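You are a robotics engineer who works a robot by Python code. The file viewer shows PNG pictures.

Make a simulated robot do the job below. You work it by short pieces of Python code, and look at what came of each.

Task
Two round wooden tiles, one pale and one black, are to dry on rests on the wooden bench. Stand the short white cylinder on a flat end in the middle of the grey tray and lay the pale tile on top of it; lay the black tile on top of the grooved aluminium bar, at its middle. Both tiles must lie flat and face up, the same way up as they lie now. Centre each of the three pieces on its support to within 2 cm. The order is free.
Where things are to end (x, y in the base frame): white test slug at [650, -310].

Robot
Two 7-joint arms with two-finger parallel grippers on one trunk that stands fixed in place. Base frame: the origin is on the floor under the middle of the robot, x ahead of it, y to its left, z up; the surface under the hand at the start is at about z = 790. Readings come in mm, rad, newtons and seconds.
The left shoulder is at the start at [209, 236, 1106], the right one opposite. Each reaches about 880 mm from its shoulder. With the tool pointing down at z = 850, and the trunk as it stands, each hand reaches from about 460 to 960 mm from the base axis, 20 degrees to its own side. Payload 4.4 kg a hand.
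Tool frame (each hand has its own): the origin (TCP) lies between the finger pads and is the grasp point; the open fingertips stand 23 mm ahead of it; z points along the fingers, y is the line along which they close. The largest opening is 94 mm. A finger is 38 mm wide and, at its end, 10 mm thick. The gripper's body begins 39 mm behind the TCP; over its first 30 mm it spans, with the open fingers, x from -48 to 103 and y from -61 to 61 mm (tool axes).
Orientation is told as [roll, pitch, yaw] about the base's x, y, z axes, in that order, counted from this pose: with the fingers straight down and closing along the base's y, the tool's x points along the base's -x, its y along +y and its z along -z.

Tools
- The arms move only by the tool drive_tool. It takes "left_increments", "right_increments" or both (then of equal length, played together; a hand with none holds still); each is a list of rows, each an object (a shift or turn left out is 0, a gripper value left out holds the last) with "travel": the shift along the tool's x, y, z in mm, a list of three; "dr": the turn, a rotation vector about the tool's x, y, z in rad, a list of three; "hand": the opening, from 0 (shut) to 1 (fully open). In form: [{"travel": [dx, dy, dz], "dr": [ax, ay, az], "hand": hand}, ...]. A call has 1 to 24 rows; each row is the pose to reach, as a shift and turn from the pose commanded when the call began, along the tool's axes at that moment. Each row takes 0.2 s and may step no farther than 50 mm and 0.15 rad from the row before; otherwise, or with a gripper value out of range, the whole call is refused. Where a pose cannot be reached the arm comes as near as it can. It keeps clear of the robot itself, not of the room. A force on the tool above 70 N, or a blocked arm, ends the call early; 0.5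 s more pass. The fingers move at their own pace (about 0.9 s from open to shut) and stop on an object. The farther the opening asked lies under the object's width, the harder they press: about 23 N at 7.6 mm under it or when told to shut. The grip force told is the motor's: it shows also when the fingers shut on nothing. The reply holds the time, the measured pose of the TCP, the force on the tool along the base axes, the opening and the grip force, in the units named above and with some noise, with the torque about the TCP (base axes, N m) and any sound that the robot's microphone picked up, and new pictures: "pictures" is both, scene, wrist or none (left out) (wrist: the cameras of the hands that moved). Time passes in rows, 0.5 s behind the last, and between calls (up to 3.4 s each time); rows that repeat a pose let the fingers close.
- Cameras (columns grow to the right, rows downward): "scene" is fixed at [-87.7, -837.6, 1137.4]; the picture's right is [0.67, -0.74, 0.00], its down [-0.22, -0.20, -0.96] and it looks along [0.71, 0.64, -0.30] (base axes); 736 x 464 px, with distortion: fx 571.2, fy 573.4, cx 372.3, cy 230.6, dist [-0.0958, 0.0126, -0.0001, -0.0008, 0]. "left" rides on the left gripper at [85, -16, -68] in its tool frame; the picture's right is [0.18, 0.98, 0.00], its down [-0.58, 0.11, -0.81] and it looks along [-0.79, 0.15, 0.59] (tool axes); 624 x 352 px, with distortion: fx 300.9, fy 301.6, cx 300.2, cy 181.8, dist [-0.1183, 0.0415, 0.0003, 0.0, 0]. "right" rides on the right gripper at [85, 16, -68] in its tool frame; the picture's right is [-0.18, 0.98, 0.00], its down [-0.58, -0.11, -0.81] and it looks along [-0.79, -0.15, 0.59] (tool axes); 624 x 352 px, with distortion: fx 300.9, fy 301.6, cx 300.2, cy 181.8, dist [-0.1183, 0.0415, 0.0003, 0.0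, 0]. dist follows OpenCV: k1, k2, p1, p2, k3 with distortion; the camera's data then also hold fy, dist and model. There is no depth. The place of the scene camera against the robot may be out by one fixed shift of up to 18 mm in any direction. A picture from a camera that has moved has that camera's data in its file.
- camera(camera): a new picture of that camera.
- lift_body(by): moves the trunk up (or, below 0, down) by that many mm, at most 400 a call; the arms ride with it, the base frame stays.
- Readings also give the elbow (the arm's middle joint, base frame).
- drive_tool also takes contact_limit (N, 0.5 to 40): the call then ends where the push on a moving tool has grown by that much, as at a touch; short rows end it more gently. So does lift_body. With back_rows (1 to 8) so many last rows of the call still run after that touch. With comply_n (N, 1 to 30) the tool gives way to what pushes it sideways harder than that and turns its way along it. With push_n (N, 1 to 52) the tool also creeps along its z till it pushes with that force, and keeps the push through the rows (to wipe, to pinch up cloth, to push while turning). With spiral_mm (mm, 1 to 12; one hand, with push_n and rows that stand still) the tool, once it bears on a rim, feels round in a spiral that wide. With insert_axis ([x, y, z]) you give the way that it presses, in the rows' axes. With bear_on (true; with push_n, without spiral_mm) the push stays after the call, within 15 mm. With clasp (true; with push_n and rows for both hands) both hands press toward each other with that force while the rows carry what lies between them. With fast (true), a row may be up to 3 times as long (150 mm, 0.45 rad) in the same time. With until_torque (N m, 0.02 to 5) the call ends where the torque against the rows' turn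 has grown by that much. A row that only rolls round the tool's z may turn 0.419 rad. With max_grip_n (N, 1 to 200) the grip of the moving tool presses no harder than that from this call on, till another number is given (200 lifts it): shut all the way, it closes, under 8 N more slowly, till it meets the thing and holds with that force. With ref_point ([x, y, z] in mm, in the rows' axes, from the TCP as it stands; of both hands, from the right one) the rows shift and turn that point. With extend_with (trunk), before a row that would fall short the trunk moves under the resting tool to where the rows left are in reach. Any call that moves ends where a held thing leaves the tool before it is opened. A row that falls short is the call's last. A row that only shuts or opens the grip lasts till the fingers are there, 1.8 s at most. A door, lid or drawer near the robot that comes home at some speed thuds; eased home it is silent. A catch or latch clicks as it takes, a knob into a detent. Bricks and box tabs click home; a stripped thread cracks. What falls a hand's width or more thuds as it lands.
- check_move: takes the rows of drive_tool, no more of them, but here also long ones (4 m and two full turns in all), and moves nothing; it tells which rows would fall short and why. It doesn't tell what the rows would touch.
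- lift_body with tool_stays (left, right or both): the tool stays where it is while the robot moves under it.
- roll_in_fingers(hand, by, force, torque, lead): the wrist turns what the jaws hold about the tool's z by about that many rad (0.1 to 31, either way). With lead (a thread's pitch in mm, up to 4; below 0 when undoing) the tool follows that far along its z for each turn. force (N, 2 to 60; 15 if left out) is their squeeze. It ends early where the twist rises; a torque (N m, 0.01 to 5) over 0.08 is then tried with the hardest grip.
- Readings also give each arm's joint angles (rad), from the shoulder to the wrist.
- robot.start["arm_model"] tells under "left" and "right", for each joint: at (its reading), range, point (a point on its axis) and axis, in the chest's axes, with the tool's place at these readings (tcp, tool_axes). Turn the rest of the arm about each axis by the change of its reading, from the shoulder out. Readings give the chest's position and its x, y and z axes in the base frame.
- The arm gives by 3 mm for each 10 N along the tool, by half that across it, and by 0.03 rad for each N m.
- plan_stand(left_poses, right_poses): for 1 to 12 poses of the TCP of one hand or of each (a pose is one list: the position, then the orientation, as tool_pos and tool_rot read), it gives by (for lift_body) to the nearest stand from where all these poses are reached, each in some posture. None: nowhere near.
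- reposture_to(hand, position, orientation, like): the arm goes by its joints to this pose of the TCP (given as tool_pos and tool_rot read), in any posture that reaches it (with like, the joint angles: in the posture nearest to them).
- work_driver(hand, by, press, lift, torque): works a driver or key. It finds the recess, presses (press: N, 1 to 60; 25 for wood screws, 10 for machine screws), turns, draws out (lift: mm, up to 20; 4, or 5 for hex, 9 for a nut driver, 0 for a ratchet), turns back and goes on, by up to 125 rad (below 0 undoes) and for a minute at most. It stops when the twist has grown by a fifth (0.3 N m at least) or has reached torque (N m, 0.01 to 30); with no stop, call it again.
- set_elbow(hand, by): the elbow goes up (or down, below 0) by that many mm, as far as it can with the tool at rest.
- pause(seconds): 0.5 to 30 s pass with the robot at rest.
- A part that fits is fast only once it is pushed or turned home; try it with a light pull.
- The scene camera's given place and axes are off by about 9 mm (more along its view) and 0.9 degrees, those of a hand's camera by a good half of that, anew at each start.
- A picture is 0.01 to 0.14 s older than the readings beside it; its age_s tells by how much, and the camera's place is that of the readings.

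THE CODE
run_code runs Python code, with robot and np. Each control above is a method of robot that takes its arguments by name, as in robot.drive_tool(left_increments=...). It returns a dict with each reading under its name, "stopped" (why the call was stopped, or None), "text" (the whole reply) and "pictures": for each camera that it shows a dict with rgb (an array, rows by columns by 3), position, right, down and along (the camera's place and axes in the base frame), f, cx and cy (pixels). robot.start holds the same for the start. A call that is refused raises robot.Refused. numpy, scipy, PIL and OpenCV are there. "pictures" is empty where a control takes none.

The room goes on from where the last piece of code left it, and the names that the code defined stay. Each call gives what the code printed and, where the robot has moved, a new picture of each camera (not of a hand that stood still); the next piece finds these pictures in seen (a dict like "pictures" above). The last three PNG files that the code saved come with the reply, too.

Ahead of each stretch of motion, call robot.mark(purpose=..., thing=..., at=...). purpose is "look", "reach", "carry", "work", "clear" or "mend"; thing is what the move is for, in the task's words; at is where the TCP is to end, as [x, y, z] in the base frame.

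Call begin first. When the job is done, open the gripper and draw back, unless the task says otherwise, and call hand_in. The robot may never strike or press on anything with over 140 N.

Request:
begin()

```text
The code runs in /workdir/runs/start0.
clock: 0.0
left_tool_pos: [588.6, -17.4, 1087.1]
left_tool_rot: [0.001, 0.001, 0.001]
left_contact_force: [-0.2, 1.1, 0.1]
left_ft_torque: [-0.01, 0.0, -0.03]
left_finger_gap: 94.0
left_finger_force: 0.1
left_joint angles: [2.011, 0.707, -0.908, 1.871, -1.44, 1.936, -1.51]
left_elbow: [575.6, 305.9, 1123.3]
right_tool_pos: [441.5, -456.9, 1100.0]
right_tool_rot: [-0.001, -0.003, 0.0]
right_contact_force: [0.2, -0.8, -0.2]
right_ft_torque: [0.03, 0.01, -0.01]
right_finger_gap: 93.9
right_finger_force: 0.0
right_joint angles: [1.307, 2.553, -0.827, 2.264, -0.894, 1.293, -2.915]
right_elbow: [104.7, -507.8, 1339.2]
trunk travel left (down, up): [-108.0, 280.0]
chest position: [159.1, -0.4, 1098.6]
chest axes: [[0.8668, 0.0002, -0.4986], [-0.0002, 1.0, 0.0], [0.4986, 0.0001, 0.8668]]
at 0 s; pictures: scene, right, left
```

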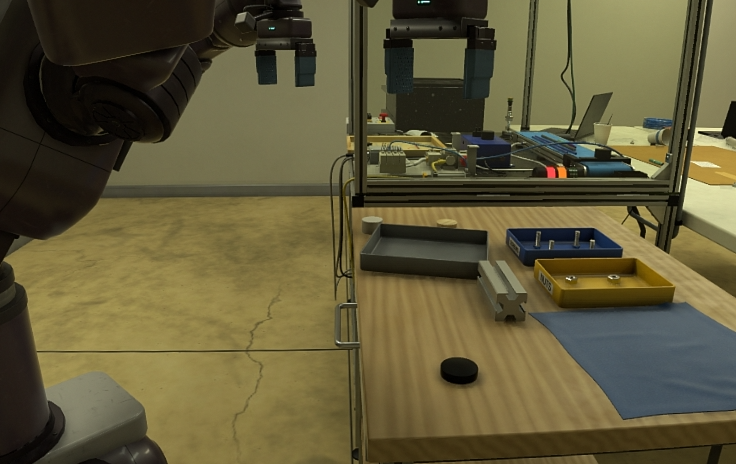

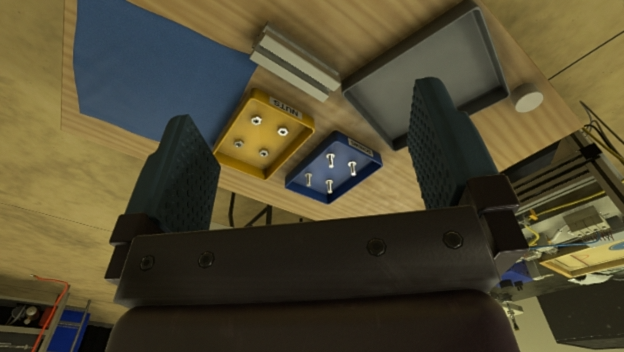

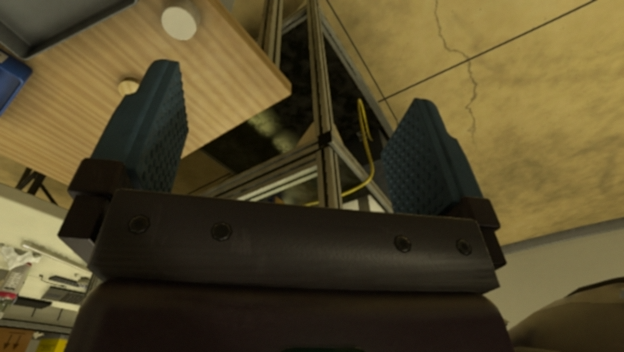

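```python
import cv2, json
from PIL import Image
S=robot.start
print(S.keys())
for k,p in S['pictures'].items():
    print(k,{a:(b if a!='rgb' else b.shape) for a,b in p.items()})
print(S['arm_model'])
def up(p,name,box=None,s=3):
    im=Image.fromarray(np.asarray(p['rgb']).astype(np.uint8))
    if box: im=im.crop(box)
    im=im.resize((int(im.width*s),int(im.height*s)),Image.BICUBIC)
    im.save(name)
up(S['pictures']['scene'],'a.png',(330,170,736,464),4)
up(S['pictures']['right'],'b.png',None,2.5)
up(S['pictures']['left'],'c.png',None,2.5)
```

```text
dict_keys(['stopped', 'text', 'clock', 'left_tool_pos', 'left_tool_rot', 'left_contact_force', 'left_ft_torque', 'left_finger_gap', 'left_finger_force', 'left_joint angles', 'left_elbow', 'right_tool_pos', 'right_tool_rot', 'right_contact_force', 'right_ft_torque', 'right_finger_gap', 'right_finger_force', 'right_joint angles', 'right_elbow', 'trunk travel left (down, up)', 'chest position', 'chest axes', 'pictures', 'arm_model'])
scene {'position': array([ -87.7, -837.6, 1137.4]), 'right': array([ 0.6747, -0.7381,  0.    ]), 'down': array([-0.218 , -0.1993, -0.9554]), 'along': array([ 0.7052,  0.6446, -0.2954]), 'f': 571.2, 'cx': 372.3, 'cy': 230.6, 'fy': 573.4, 'dist': array([-0.0958,  0.0126, -0.0001, -0.0008,  0.    ]), 'model': 'radial', 'age_s': 0.038, 'rgb': (464, 736, 3)}
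right {'position': array([ 357.4, -440.9, 1167.7]), 'right': array([1.833e-01, 9.830e-01, 1.000e-04]), 'down': array([ 0.5811, -0.1084,  0.8066]), 'along': array([ 0.7929, -0.1478, -0.5911]), 'f': 300.9, 'cx': 300.2, 'cy': 181.8, 'fy': 301.6, 'dist': array([-0.1183,  0.0415,  0.0003,  0.    ,  0.    ]), 'model': 'radial', 'age_s': 0.019, 'rgb': (352, 624, 3)}
left {'position': array([ 501.8,  -32.7, 1156.5]), 'right': array([-1.840e-01,  9.829e-01,  8.000e-04]), 'down': array([0.5818, 0.1083, 0.8061]), 'along': array([ 0.7922,  0.1488, -0.5917]), 'f': 300.9, 'cx': 300.2, 'cy': 181.8, 'fy': 301.6, 'dist': array([-0.1183,  0.0415,  0.0003,  0.    ,  0.    ]), 'model': 'radial', 'age_s': 0.033, 'rgb': (352, 624, 3)}
{'left': {'at': [2.01149, 0.70721, -0.90687, 1.87117, -1.43902, 1.9354, -1.50936], 'range': [[-1.15192, 2.96706], [-0.40143, 2.56563], [-2.56563, 2.56563], [0.03491, 2.51327], [-2.86234, 2.86234], [-2.00713, 2.00713], [-3.00197, 3.00197]], 'point': [[20.0, 170.8, 0.0], [39.8, 235.6, 29.8], [133.0, 265.1, 85.0], [351.3, 305.5, 227.8], [351.5, 202.0, 277.9], [298.1, -17.2, 343.8], [325.5, -17.2, 296.2]], 'axis': [[0.0, -0.9553, -0.2955], [-0.4265, -0.2673, 0.8641], [-0.8305, -0.2626, -0.4912], [0.5567, -0.3609, -0.7483], [0.2273, 0.9325, -0.2806], [0.8652, -0.0612, 0.4976], [-0.4986, 0.0, 0.8668]], 'slides': [False, False, False, False, False, False, False], 'tcp': [378.8, -17.2, 203.4], 'tool_axes': [[-0.8668, -0.0003, -0.4986], [-0.0002, 1.0, -0.0001], [0.4986, 0.0, -0.8668]]}, 'right': {'at': [1.30655, 2.55289, -0.82641, 2.26334, -0.89343, 1.29416, -2.9147], 'range': [[-1.15192, 2.96706], [-0.40143, 2.56563], [-2.56563, 2.56563], [0.03491, 2.51327], [-2.86234, 2.86234], [-2.00713, 2.00713], [-3.00197, 3.00197]], 'point': [[20.0, -170.8, 0.0], [41.1, -240.0, 15.4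], [-27.3, -317.8, 58.9], [-163.7, -508.7, 179.8], [-58.9, -507.7, 227.2], [164.1, -456.8, 281.2], [191.5, -456.8, 233.5]], 'axis': [[0.0, -0.9553, 0.2955], [-0.2612, -0.2853, -0.9222], [-0.6086, -0.6929, 0.3867], [-0.3156, 0.6585, 0.6833], [0.9489, 0.2163, 0.2298], [-0.195, 0.9744, -0.1119], [0.4979, 0.0001, -0.8673]], 'slides': [False, False, False, False, False, False, False], 'tcp': [244.8, -456.8, 140.7], 'tool_axes': [[-0.8673, 0.0002, -0.4979], [0.0001, 1.0, 0.0001], [0.4979, 0.0001, -0.8673]]}}
at 0 s; pictures: a.png, b.png, c.png
```

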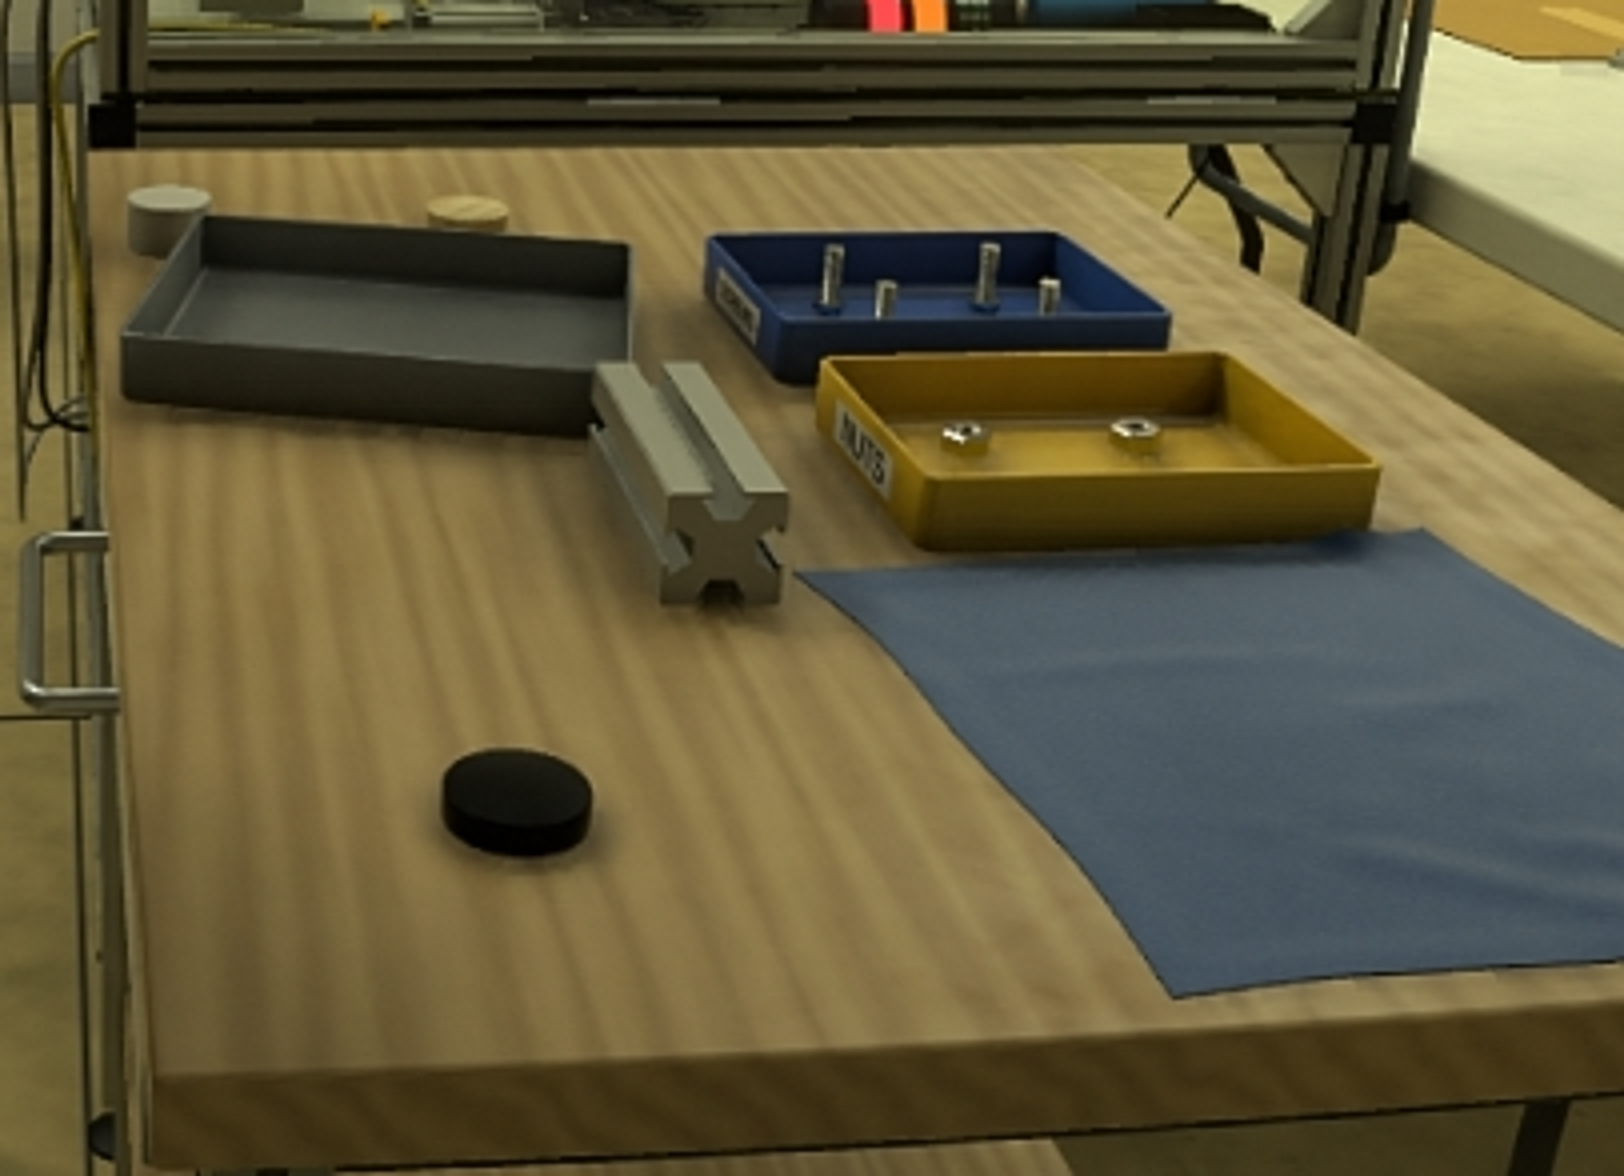

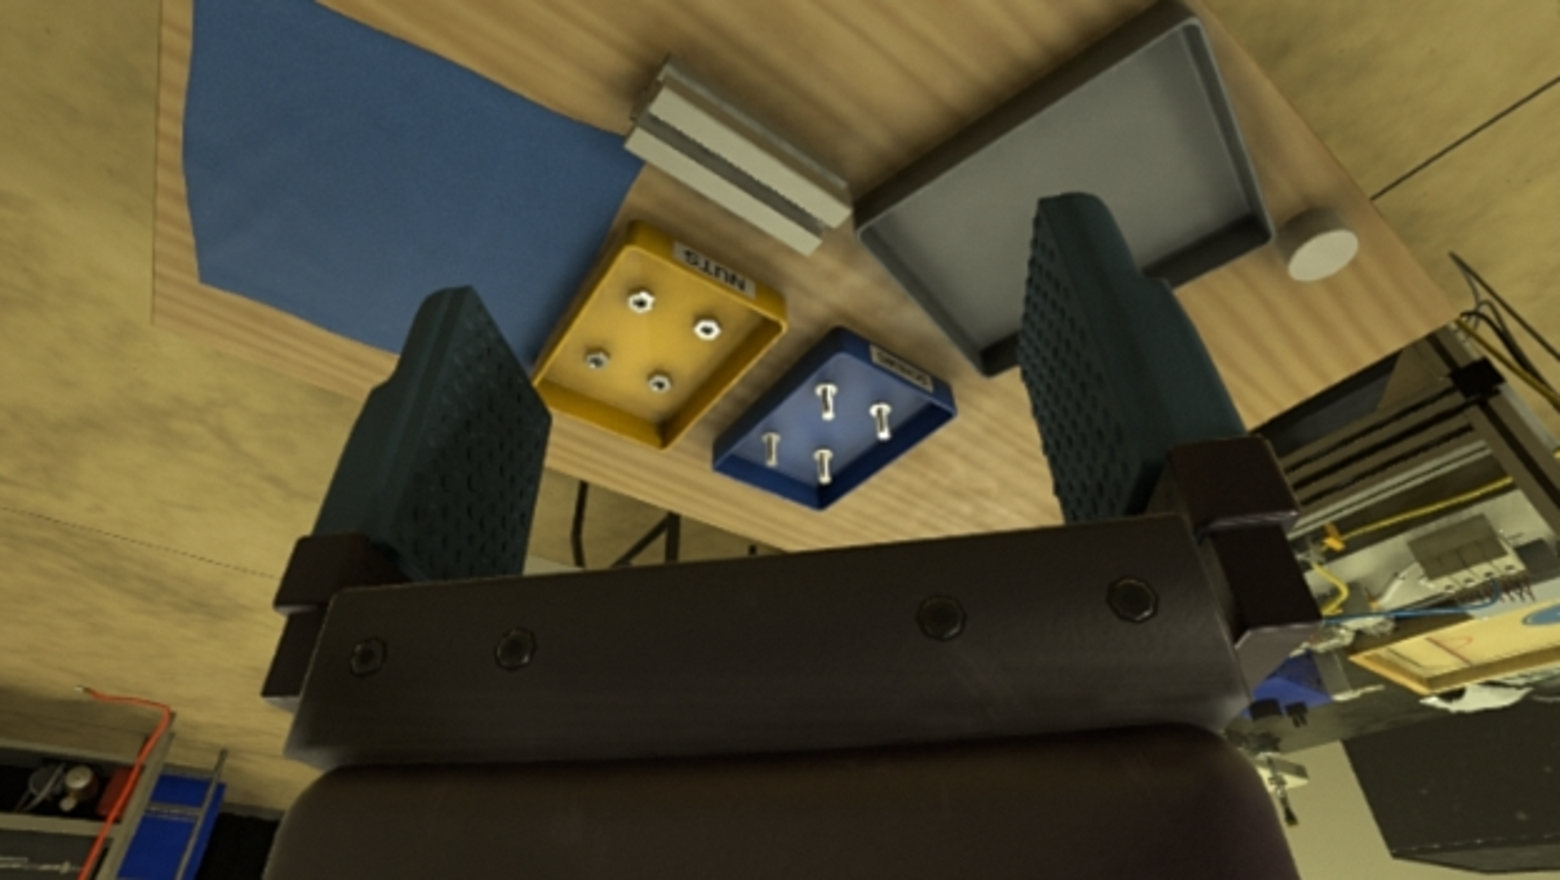

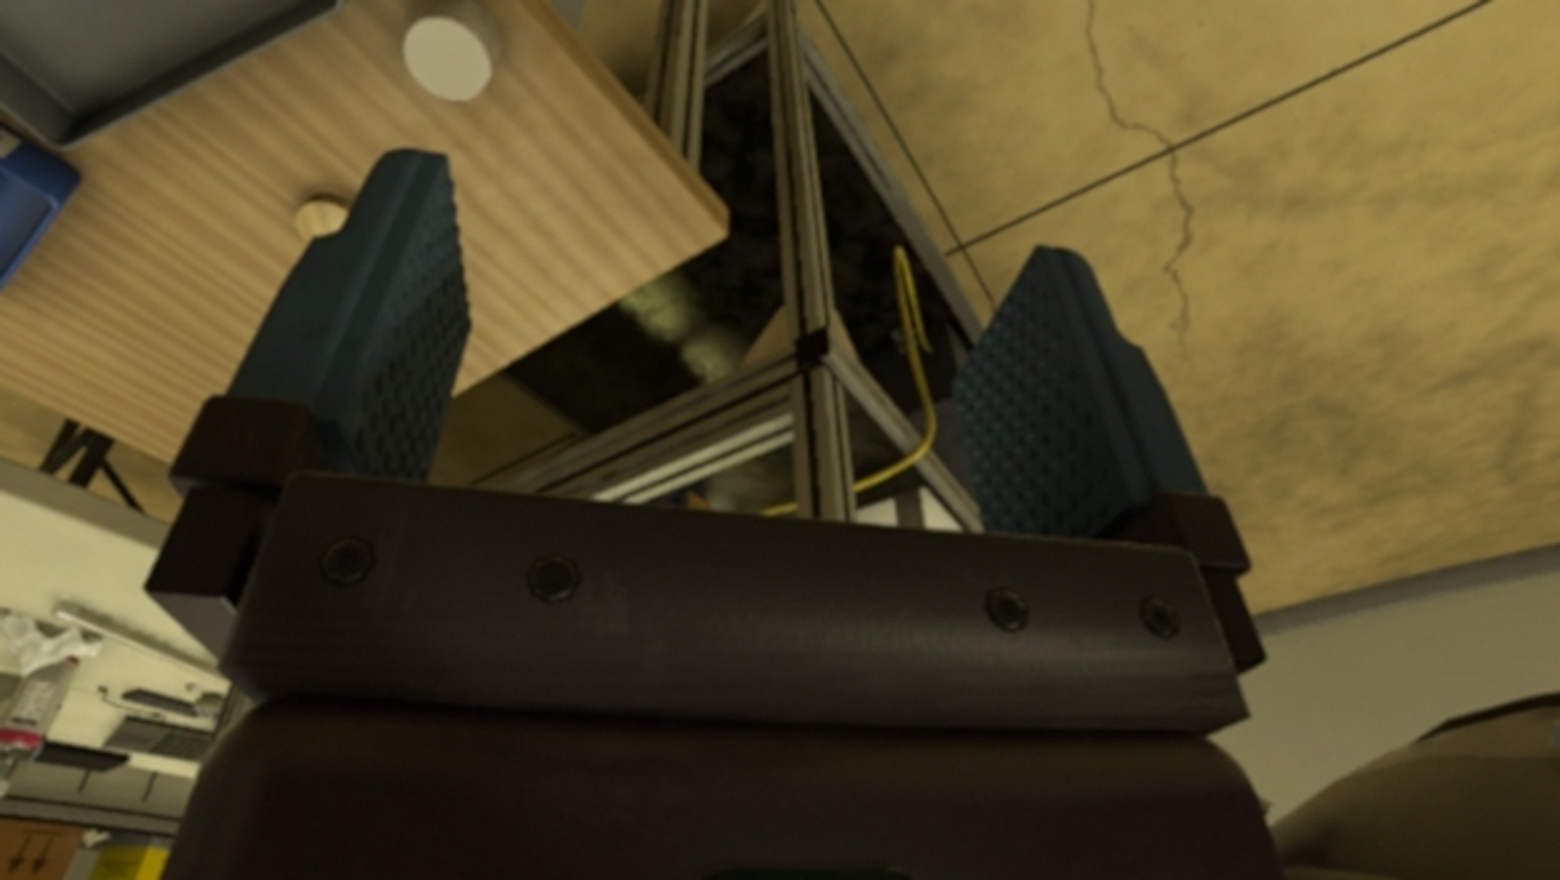

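```python
def ray(p,u,v):
    K=np.array([[p['f'],0,p['cx']],[0,p['fy'],p['cy']],[0,0,1.]])
    xy=cv2.undistortPointsIter(np.array([[[u,v]]],float),K,np.array(p['dist'],float),None,None,(3,100,1e-9))[0,0]
    d=xy[0]*np.array(p['right'])+xy[1]*np.array(p['down'])+np.array(p['along'])
    return np.array(p['position'],float),d/np.linalg.norm(d)
def onz(p,u,v,z):
    o,d=ray(p,u,v); return o+d*(z-o[2])/d[2]
def tri(obs):
    A=np.zeros((3,3));b=np.zeros(3);R=[]
    for p,u,v in obs:
        o,d=ray(p,u,v);M=np.eye(3)-np.outer(d,d);A+=M;b+=M@o;R.append((o,M))
    X=np.linalg.solve(A,b)
    return X.round(1),[round(float(np.linalg.norm(M@(X-o))),1) for o,M in R]
def proj(p,X):
    X=np.atleast_2d(X).astype(float)
    K=np.array([[p['f'],0,p['cx']],[0,p['fy'],p['cy']],[0,0,1.]])
    R=np.array([p['right'],p['down'],p['along']]);C=(X-np.array(p['position']))@R.T
    return cv2.projectPoints(C,np.zeros(3),np.zeros(3),K,np.array(p['dist'],float))[0][:,0]
sc,rr,ll=[S['pictures'][k] for k in('scene','right','left')]
def A(u,v): return (sc,330+(u+.5)/4-.5,170+(v+.5)/4-.5)
def B(u,v): return (rr,(u+.5)/2.5-.5,(v+.5)/2.5-.5)
def C(u,v): return (ll,(u+.5)/2.5-.5,(v+.5)/2.5-.5)
np.set_printoptions(suppress=True,precision=3)
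print('cyl top',tri([A(169,198),B(1323,255),C(448,58)]),tri([B(1323,255),C(448,58)]))
print('pale',tri([A(468,208),C(322,217)]))
print('tray rim corners')
print(tri([A(124,332),B(1195,20)]))
print(tri([A(202,217),B(1272,238),C(343,5)]))
print(tri([A(632,243),B(988,376),C(65,147)]))
print('bar top corners')
print(tri([A(667,494),B(663,83)]),tri([A(789,491),B(624,146)]),tri([A(596,364),B(852,207)]),tri([A(700,362),B(810,255)]))
print('yellow', tri([A(922,474),B(628,247)]),tri([A(820,357),B(787,325)]),tri([A(1228,353),B(665,449)]))
print('blue', tri([A(778,320),B(836,350)]),tri([A(707,236),B(957,411)]),tri([A(1058,233),B(821,511)]),tri([A(1170,313),B(713,468)]))
print('cloth',tri([A(795,572),B(660,140)]),tri([A(1172,997),B(192,-20)]))
print('black',onz(*A(517,787),802),onz(*A(517,818),790))
print('table corner',onz(*C(729,240),790),onz(*A(160,1075),790))
```

```text
cyl top (array([ 678.6, -143.1,  830. ]), [11.1, 14.1, 7.7]) (array([ 689.8, -144.1,  810. ]), [4.8, 4.8])
pale (array([ 787.5, -224.7,  821.8]), [8.3, 8.3])
tray rim corners
(array([ 512.5, -276.2,  848.2]), [8.4, 8.4])
(array([ 658.1, -182.8,  833.8]), [10.8, 13.3, 6.5])
(array([ 752.7, -344.1,  832.2]), [10.4, 8.7, 9.6])
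bar top corners
(array([ 507.2, -507.2,  850.7]), [0.8, 0.8]) (array([ 534.4, -534.3,  850.1]), [0.5, 0.5]) (array([ 583.2, -432.4,  855.1]), [0.8, 0.8]) (array([ 611.4, -457.4,  853.7]), [0.6, 0.6])
yellow (array([ 596.4, -552.5,  841.9]), [0.4, 0.4]) (array([ 666.9, -477.5,  845.5]), [0.6, 0.6]) (array([ 786.6, -588.2,  838.3]), [4.9, 4.9])
blue (array([ 687.5, -450. ,  849.3]), [0.9, 0.9]) (array([ 758.2, -376.8,  851.6]), [0.4, 0.4]) (array([ 881.1, -482.2,  844.8]), [3.4, 3.4]) (array([ 811.2, -556.9,  841.7]), [4.1, 4.1])
cloth (array([ 557.3, -527.1,  811.2]), [1.5, 1.5]) (array([ 430.3, -709.1,  802.8]), [8.3, 8.3])
black [ 396.9   -527.331  802.   ] [ 400.017 -525.947  790.   ]
table corner [781.936   6.528 790.   ] [ 246.784 -528.49   790.   ]
at 0 s; pictures: none, as the robot has not moved
```

```python
def avg(cam,n=5):
    ps=[robot.camera(camera=cam)['pictures'][cam] for _ in range(n)]
    p=dict(ps[0]); p['rgb']=np.mean([q['rgb'] for q in ps],0)
    for k in('position','right','down','along'): p[k]=np.mean([q[k] for q in ps],0)
    return p
sc0=avg('scene');r0=avg('right');l0=avg('left')
for p in(sc0,r0,l0): print(p['position'],p['along'],p['right'])
from PIL import ImageDraw
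def zoom(p,box,s=8,gamma=1.0,step=10,pts=None):
    a=(np.clip(np.asarray(p['rgb'],float)/255,0,1)**gamma*255).astype(np.uint8)
    im=Image.fromarray(a).crop(box); im=im.resize((im.width*s,im.height*s),Image.BICUBIC)
    d=ImageDraw.Draw(im)
    for u in range(-(-box[0]//step)*step,box[2],step):
        x=(u-box[0]+.5)*s; d.line([x,0,x,8],fill='red'); d.text((x+2,8),str(u),fill='red')
        for v in range(-(-box[1]//step)*step,box[3],step):
            y=(v-box[1]+.5)*s; d.ellipse([x-1,y-1,x+1,y+1],fill='cyan')
    for v in range(-(-box[1]//step)*step,box[3],step):
        y=(v-box[1]+.5)*s; d.line([0,y,8,y],fill='red'); d.text((10,y-5),str(v),fill='red')
    if pts is not None:
        for u,v in pts:
            x=(u-box[0]+.5)*s;y=(v-box[1]+.5)*s; d.ellipse([x-1.5,y-1.5,x+1.5,y+1.5],fill='magenta')
    return im
zoom(sc0,(350,200,550,330),8,0.7).save('a.png')
zoom(sc0,(230,0,520,120),6,0.6).save('b.png')
zoom(r0,(230,0,560,170),5,0.8).save('c.png')
```

```text
[ -87.7 -837.6 1137.4] [ 0.705  0.645 -0.295] [ 0.675 -0.738  0.   ]
[ 357.4 -440.9 1167.7] [ 0.793 -0.148 -0.591] [0.183 0.983 0.   ]
[ 501.8  -32.7 1156.5] [ 0.792  0.149 -0.592] [-0.184  0.983  0.001]
at 0 s; pictures: a.png, b.png, c.png
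```

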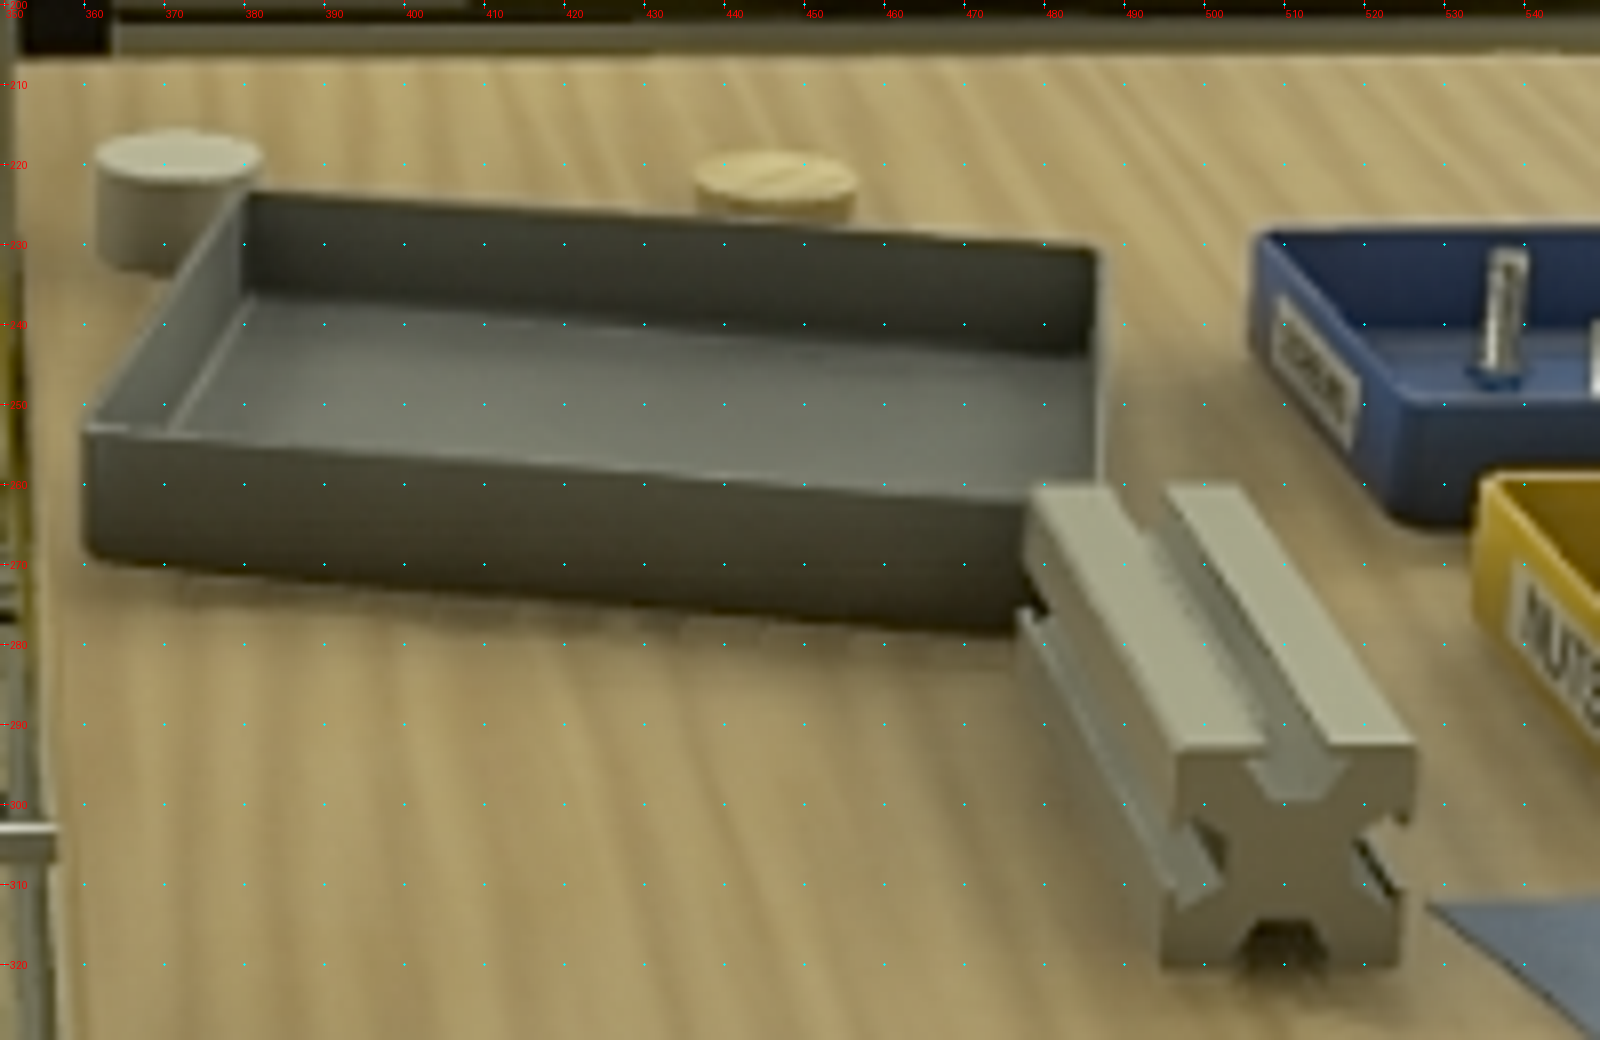

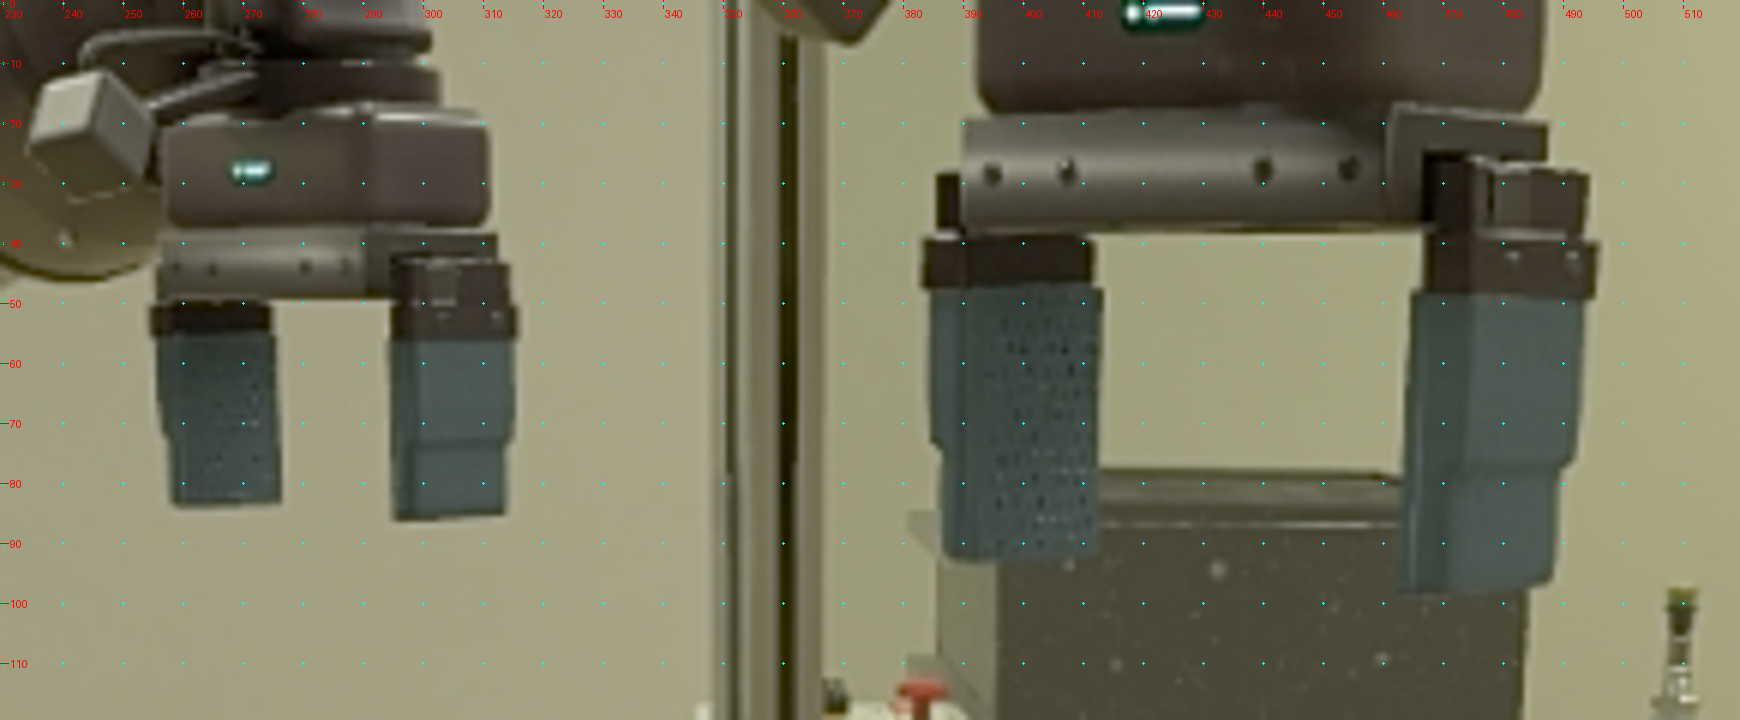

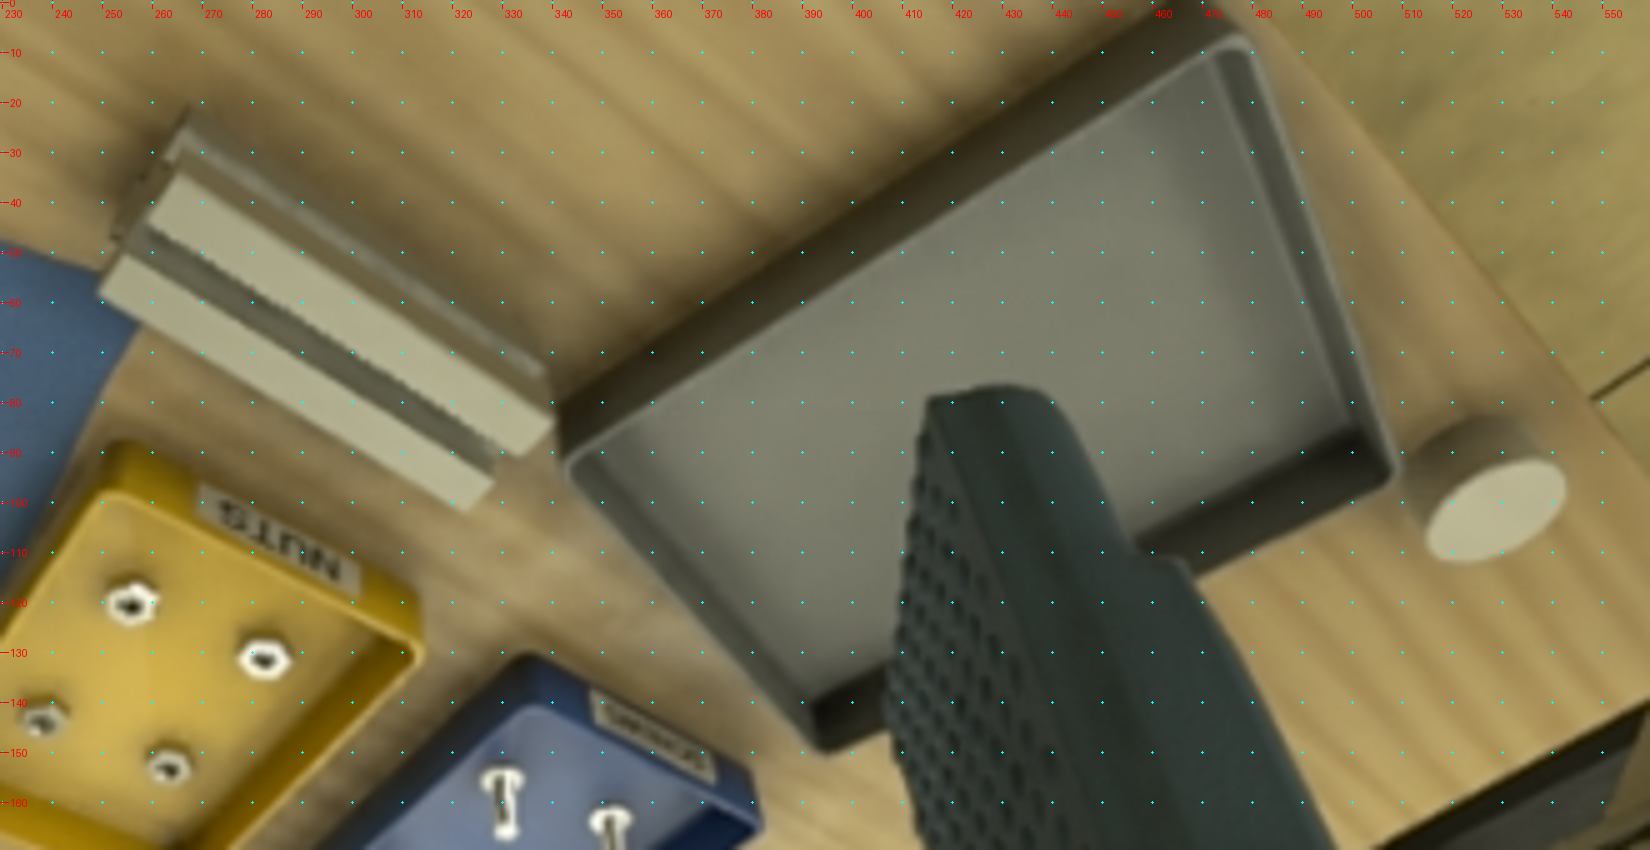

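```python
from scipy.spatial.transform import Rotation as Rot
R0=np.diag([-1.,1,-1])
def toolR(rpy): return Rot.from_euler('xyz',rpy).as_matrix()@R0
def tips(pos,rpy,gap):
    R=toolR(rpy);return np.array([np.array(pos)+R@np.array([x,s*(gap/2+t),23]) for x in(-19,19) for s in(-1,1) for t in(0,10)])
TL=tips(S['left_tool_pos'],S['left_tool_rot'],94);TR=tips(S['right_tool_pos'],S['right_tool_rot'],94)
print(np.c_[TL,proj(sc0,TL)]);print(np.c_[TR,proj(sc0,TR),proj(r0,TR)]);print(proj(l0,TL))
zoom(sc0,(230,0,520,120),6,0.6,pts=np.r_[proj(sc0,TL),proj(sc0,TR)]).save('a.png')
zoom(l0,(0,0,220,120),7,0.8).save('b.png')
zoom(sc0,(420,215,690,400),6,0.6).save('c.png')
```

```text
[[ 607.624  -64.358 1064.034  315.179   97.694]
 [ 607.634  -74.358 1064.024  318.985   97.96 ]
 [ 607.53    29.642 1064.128  281.717   95.403]
 [ 607.52    39.642 1064.138  278.388   95.18 ]
 [ 569.624  -64.396 1064.072  298.871   98.917]
 [ 569.634  -74.396 1064.062  302.667   99.194]
 [ 569.53    29.604 1064.166  265.567   96.537]
 [ 569.52    39.604 1064.176  262.26    96.306]]
[[ 460.569 -503.923 1077.104  485.32   112.707  211.59   168.828]
 [ 460.569 -513.923 1077.114  493.263  113.369  192.948  171.242]
 [ 460.569 -409.923 1077.01   417.6    107.255  411.689  144.325]
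 [ 460.569 -399.923 1077.     411.072  106.748  434.436  141.697]
 [ 422.569 -503.923 1076.99   466.06   115.273  172.474  108.961]
 [ 422.569 -513.923 1077.     474.186  115.983  150.323  113.116]
 [ 422.569 -409.923 1076.896  397.177  109.453  422.433   69.881]
 [ 422.569 -399.923 1076.886  390.575  108.913  451.465   66.211]]
[[188.32  145.52 ]
 [166.08  142.97 ]
 [384.454 169.274]
 [402.819 171.62 ]
 [177.616  73.658]
 [149.382  70.126]
 [421.726 111.096]
 [443.527 115.088]]
at 0 s; pictures: a.png, b.png, c.png
```

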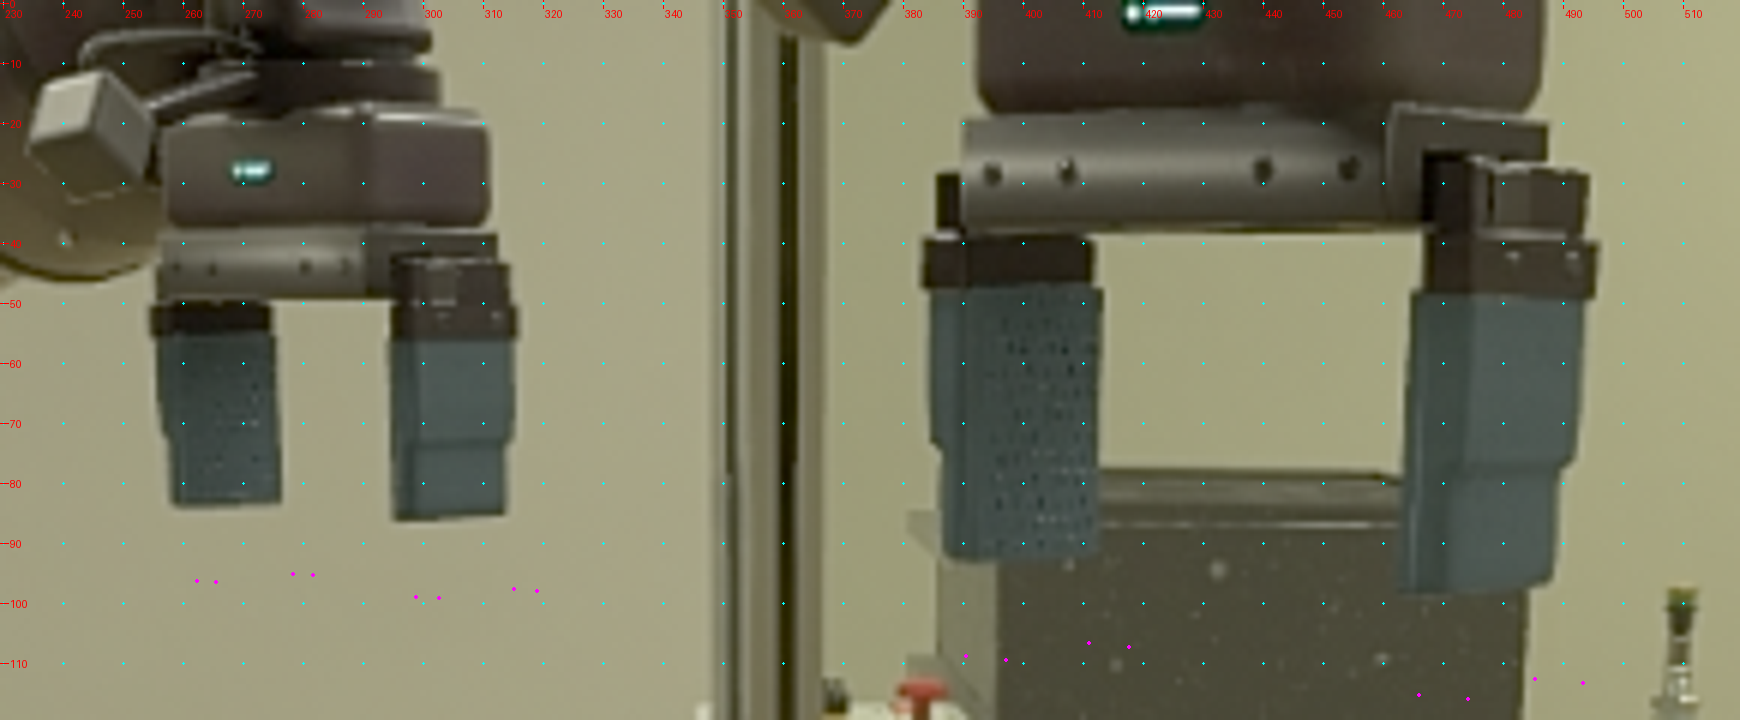

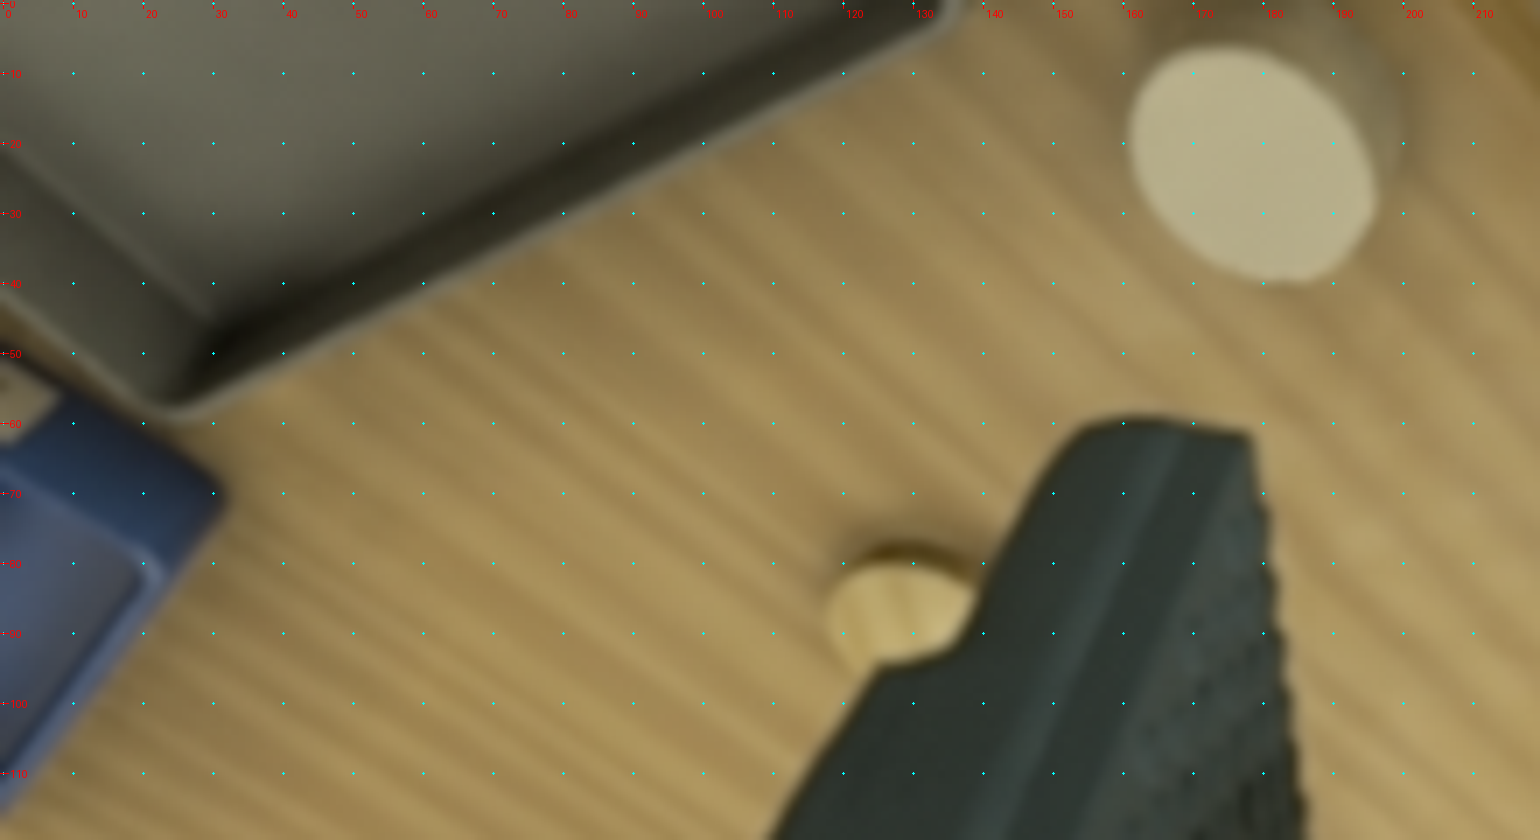

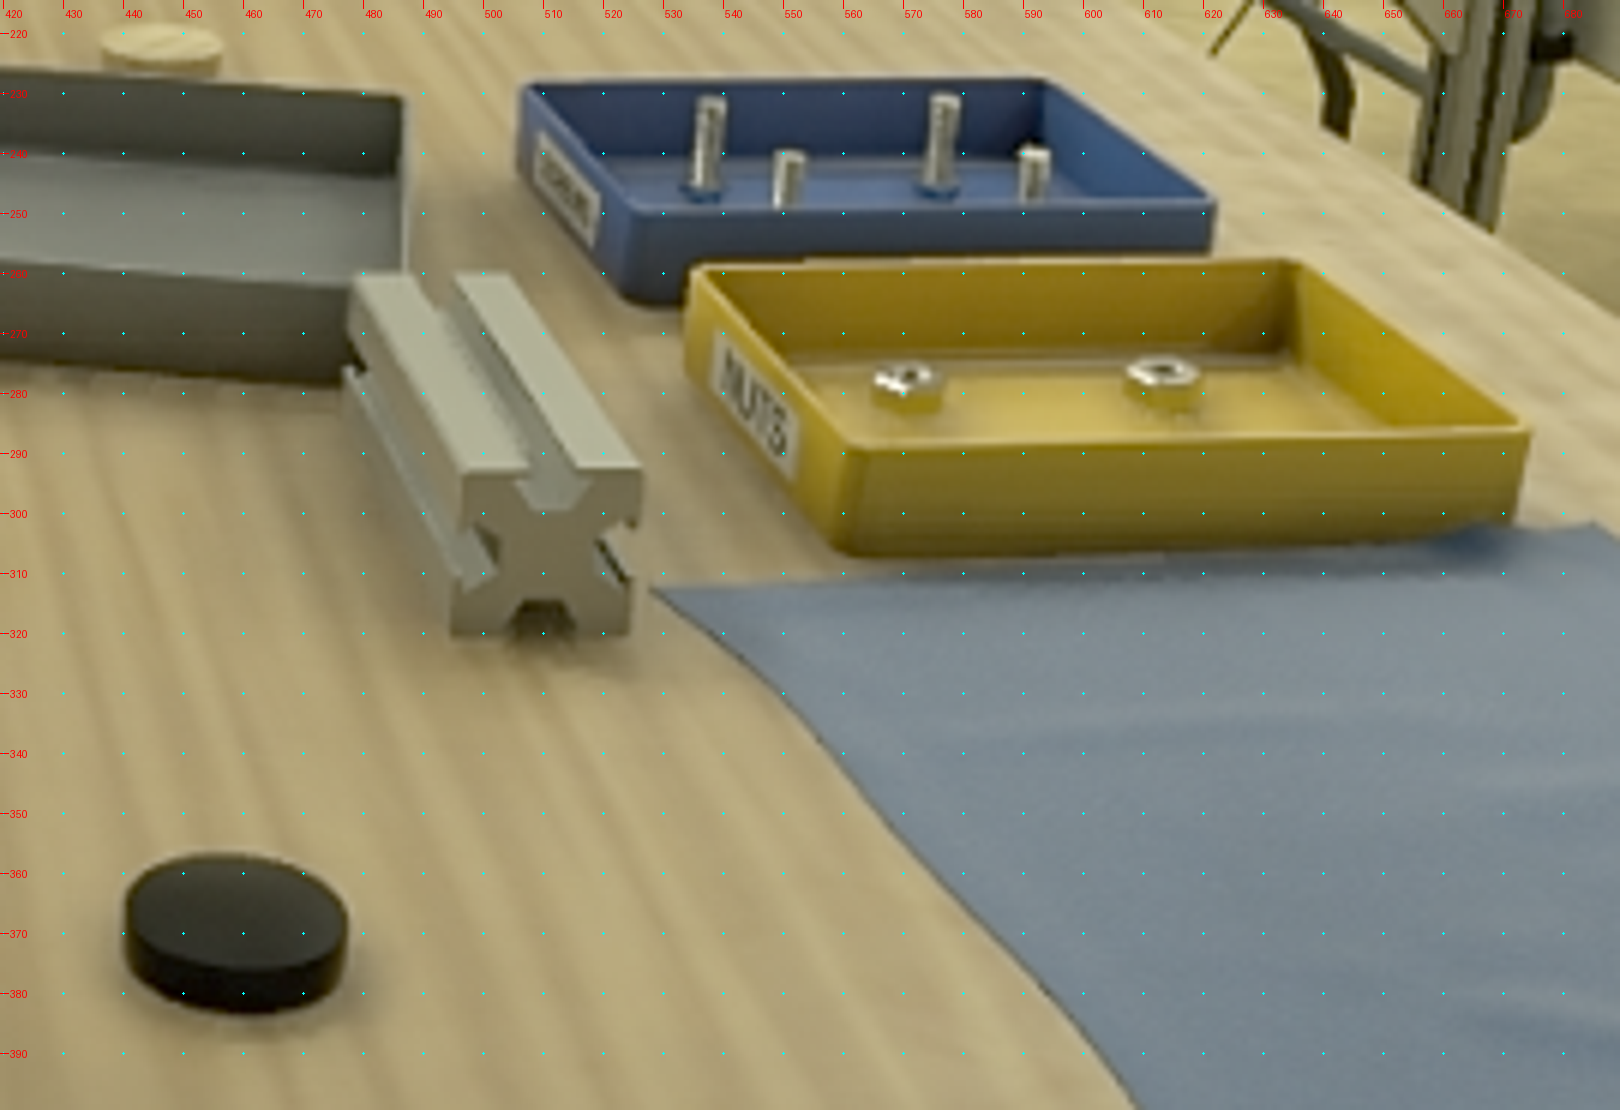

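```python
from scipy.optimize import least_squares
def corr(p,c):
    Rc=np.array([p['right'],p['down'],p['along']]).T
    u,_,vt=np.linalg.svd(Rc);Rc=u@vt
    R2=Rc@Rot.from_rotvec(np.radians(c[3:6])).as_matrix()
    q=dict(p);q['position']=np.array(p['position'])+Rc@c[:3];q['right'],q['down'],q['along']=R2.T
    return q
OBS=[] # (cam, pic, name, u, v, sigma)
def ob(cam,p,d,s=0.6):
    for n,(u,v) in d.items(): OBS.append((cam,p,n,u,v,s))
ob('scene',sc0,dict(cyl=(371.8,218.9),pale=(446.4,221.6),b1=(496.7,293.1),b2=(526.8,292.4),b3=(478.5,260.2),b4=(504.3,260.0),b1f=(494.4,320.5),black=(458.8,366.4),n1=(570.8,277.3),n2=(613.3,276.3),s1=(538,230.8),s2=(577,230.4),s3=(551.2,239.8),s4=(592,239.2)))
ob('scene',sc0,dict(t1=(360.3,252.8),t2=(379.7,223.5),t3=(487,230.4),blackf=(458.6,373.9)),1.0)
ob('right',r0,dict(cyl=(528.7,101.6),b1=(265.3,34.2),b2=(249,58),b3=(340.4,84.2),b4=(323.2,101.9),n1=(282.4,131.6),n2=(263.4,153.2)))
ob('right',r0,dict(t1=(477.8,6.8),t2=(508.6,94.8),t3=(394.8,150.4),t4=(342.6,92.8),b1f=(267.6,20.6),s3=(330.7,165.7)),1.0)
ob('left',l0,dict(cyl=(178.4,23.2),pale=(129.2,89.2)))
ob('left',l0,dict(t2=(135.3,2.5),t3=(24,59.2)),1.0)
KNOWN={}
for nm,h,off in(('tipL','left',(-4.8,-12.7)),('tipR','right',(-4.45,-16.7))):
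    X=np.array(S[h+'_tool_pos'])+[0,0,-23];KNOWN[nm]=X
    ob('scene',sc0,{nm:proj(sc0,X)[0]+off},0.6)
LEVEL=[['b1','b2','b3','b4'],['t1','t2','t3','t4'],['n1','n2'],['b1f','blackf'],['black','pale'],['s1','s2','s3','s4']]
ZP={'b1f':(790,5)}
CAL={k:np.zeros(6) for k in('scene','right','left')}
def BA(verbose=True):
    global P
    names=sorted({o[2] for o in OBS}-set(KNOWN))
    x0=[CAL[k] for k in CAL]
    for n in names:
        o=[o for o in OBS if o[2]==n][0];x0.append(onz(corr(o[1],CAL[o[0]]),o[3],o[4],810))
    x0=np.concatenate(x0)
    def un(x):
        c={k:x[6*i:6*i+6] for i,k in enumerate(CAL)}
        Pp={n:x[18+3*i:21+3*i] for i,n in enumerate(names)};Pp.update(KNOWN);return c,Pp
    def f(x):
        c,Pp=un(x);r=[];cache={}
        for cam,p,n,u,v,s in OBS:
            if id(p) not in cache: cache[id(p)]=corr(p,c[cam])
            r+=list((proj(cache[id(p)],Pp[n])[0]-[u,v])/s)
        r+=list(c['scene']/[10,10,12,.6,.6,.6])+list(c['right']/[3,3,4,.35,.35,.35])+list(c['left']/[3,3,4,.35,.35,.35])
        for g in LEVEL:
            g=[n for n in g if n in Pp]
            for n in g[1:]: r.append((Pp[n][2]-Pp[g[0]][2])/0.5)
        for n,(z,s) in ZP.items(): r.append((Pp[n][2]-z)/s)
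        return np.array(r)
    res=least_squares(f,x0,loss='soft_l1',f_scale=2)
    c,P=un(res.x);CAL.update(c)
    sd=np.sqrt(np.diag(np.linalg.pinv(res.jac.T@res.jac)))
    if verbose:
        for i,k in enumerate(c): print(k,c[k].round(2),sd[6*i:6*i+6].round(2))
        for i,n in enumerate(names): print(n,P[n].round(1),sd[18+3*i:21+3*i].round(1))
        r=f(res.x)
        print('big res',[(o[0],o[2],(r[2*i:2*i+2]*o[5]).round(1).tolist()) for i,o in enumerate(OBS) if np.abs(r[2*i:2*i+2]).max()>1.5])
BA()
print('bar mid',np.mean([P[k] for k in('b1','b2','b3','b4')],0),'tray',np.mean([P[k] for k in('t1','t2','t3','t4')],0))
print(np.linalg.norm(P['b1']-P['b2']),np.linalg.norm(P['b1']-P['b3']))
s=corr(sc0,CAL['scene'])
for n,a,b in(('black',(440.2,365),(477.5,368)),('pale',(436.2,221.5),(456.7,221.8)),('cyl',(361.4,219),(382.3,219))):
    print(n,np.linalg.norm(onz(s,*a,P[n][2])-onz(s,*b,P[n][2])))
```

```text
scene [ 3.68 11.11  8.52 -0.51  0.23 -0.11] [3.37 2.8  6.36 0.19 0.24 0.27]
right [ 0.35  0.35 -7.28  0.17  0.33 -0.08] [2.44 2.12 2.86 0.28 0.3  0.22]
left [ 0.3   1.45 -0.23 -0.24 -0.07 -0.05] [2.59 2.59 3.3  0.33 0.31 0.3 ]
b1 [ 514.7 -509.7  830.9] [2.8 2.4 2.5]
b1f [ 515.8 -509.3  792. ] [3.1 2.5 2.9]
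b2 [ 541.1 -537.8  831. ] [3.  2.6 2.6]
b3 [ 600.5 -428.7  830.9] [3.  2.3 2.6]
b4 [ 626.8 -455.7  830.8] [3.2 2.5 2.6]
black [ 374.7 -548.6  803.6] [3.9 3.1 3.1]
blackf [ 378.1 -546.8  792. ] [3.8 3.  2.9]
cyl [ 685.1 -141.3  816.8] [3.3 2.7 2.5]
n1 [ 698.9 -531.7  802.3] [4.  3.  3.4]
n2 [ 746.4 -578.8  802.3] [4.4 3.4 3.5]
pale [ 802.6 -229.8  803.6] [4.3 2.7 3.1]
s1 [ 807.8 -420.2  825.3] [7.7 4.2 3.6]
s2 [ 857.4 -470.4  825.3] [8.4 4.1 3.7]
s3 [ 777.2 -459.5  825.3] [5.4 3.2 3.6]
s4 [ 827.8 -509.6  825.3] [8.  4.  3.7]
t1 [ 525.  -263.6  822.1] [2.7 2.5 2.6]
t2 [ 663.7 -182.6  822.2] [3.3 2.7 2.6]
t3 [ 758.8 -345.9  822. ] [4.2 2.7 2.6]
t4 [ 622.  -426.6  822.1] [3.4 2.7 2.6]
big res []
bar mid [ 570.802 -482.996  830.875] tray [ 642.397 -304.692  822.096]
38.61534929214998 117.90229577244226
black 39.5718792171662
pale 39.94417514132247
cyl 39.53765186261376
at 0 s; pictures: none, as the robot has not moved
```

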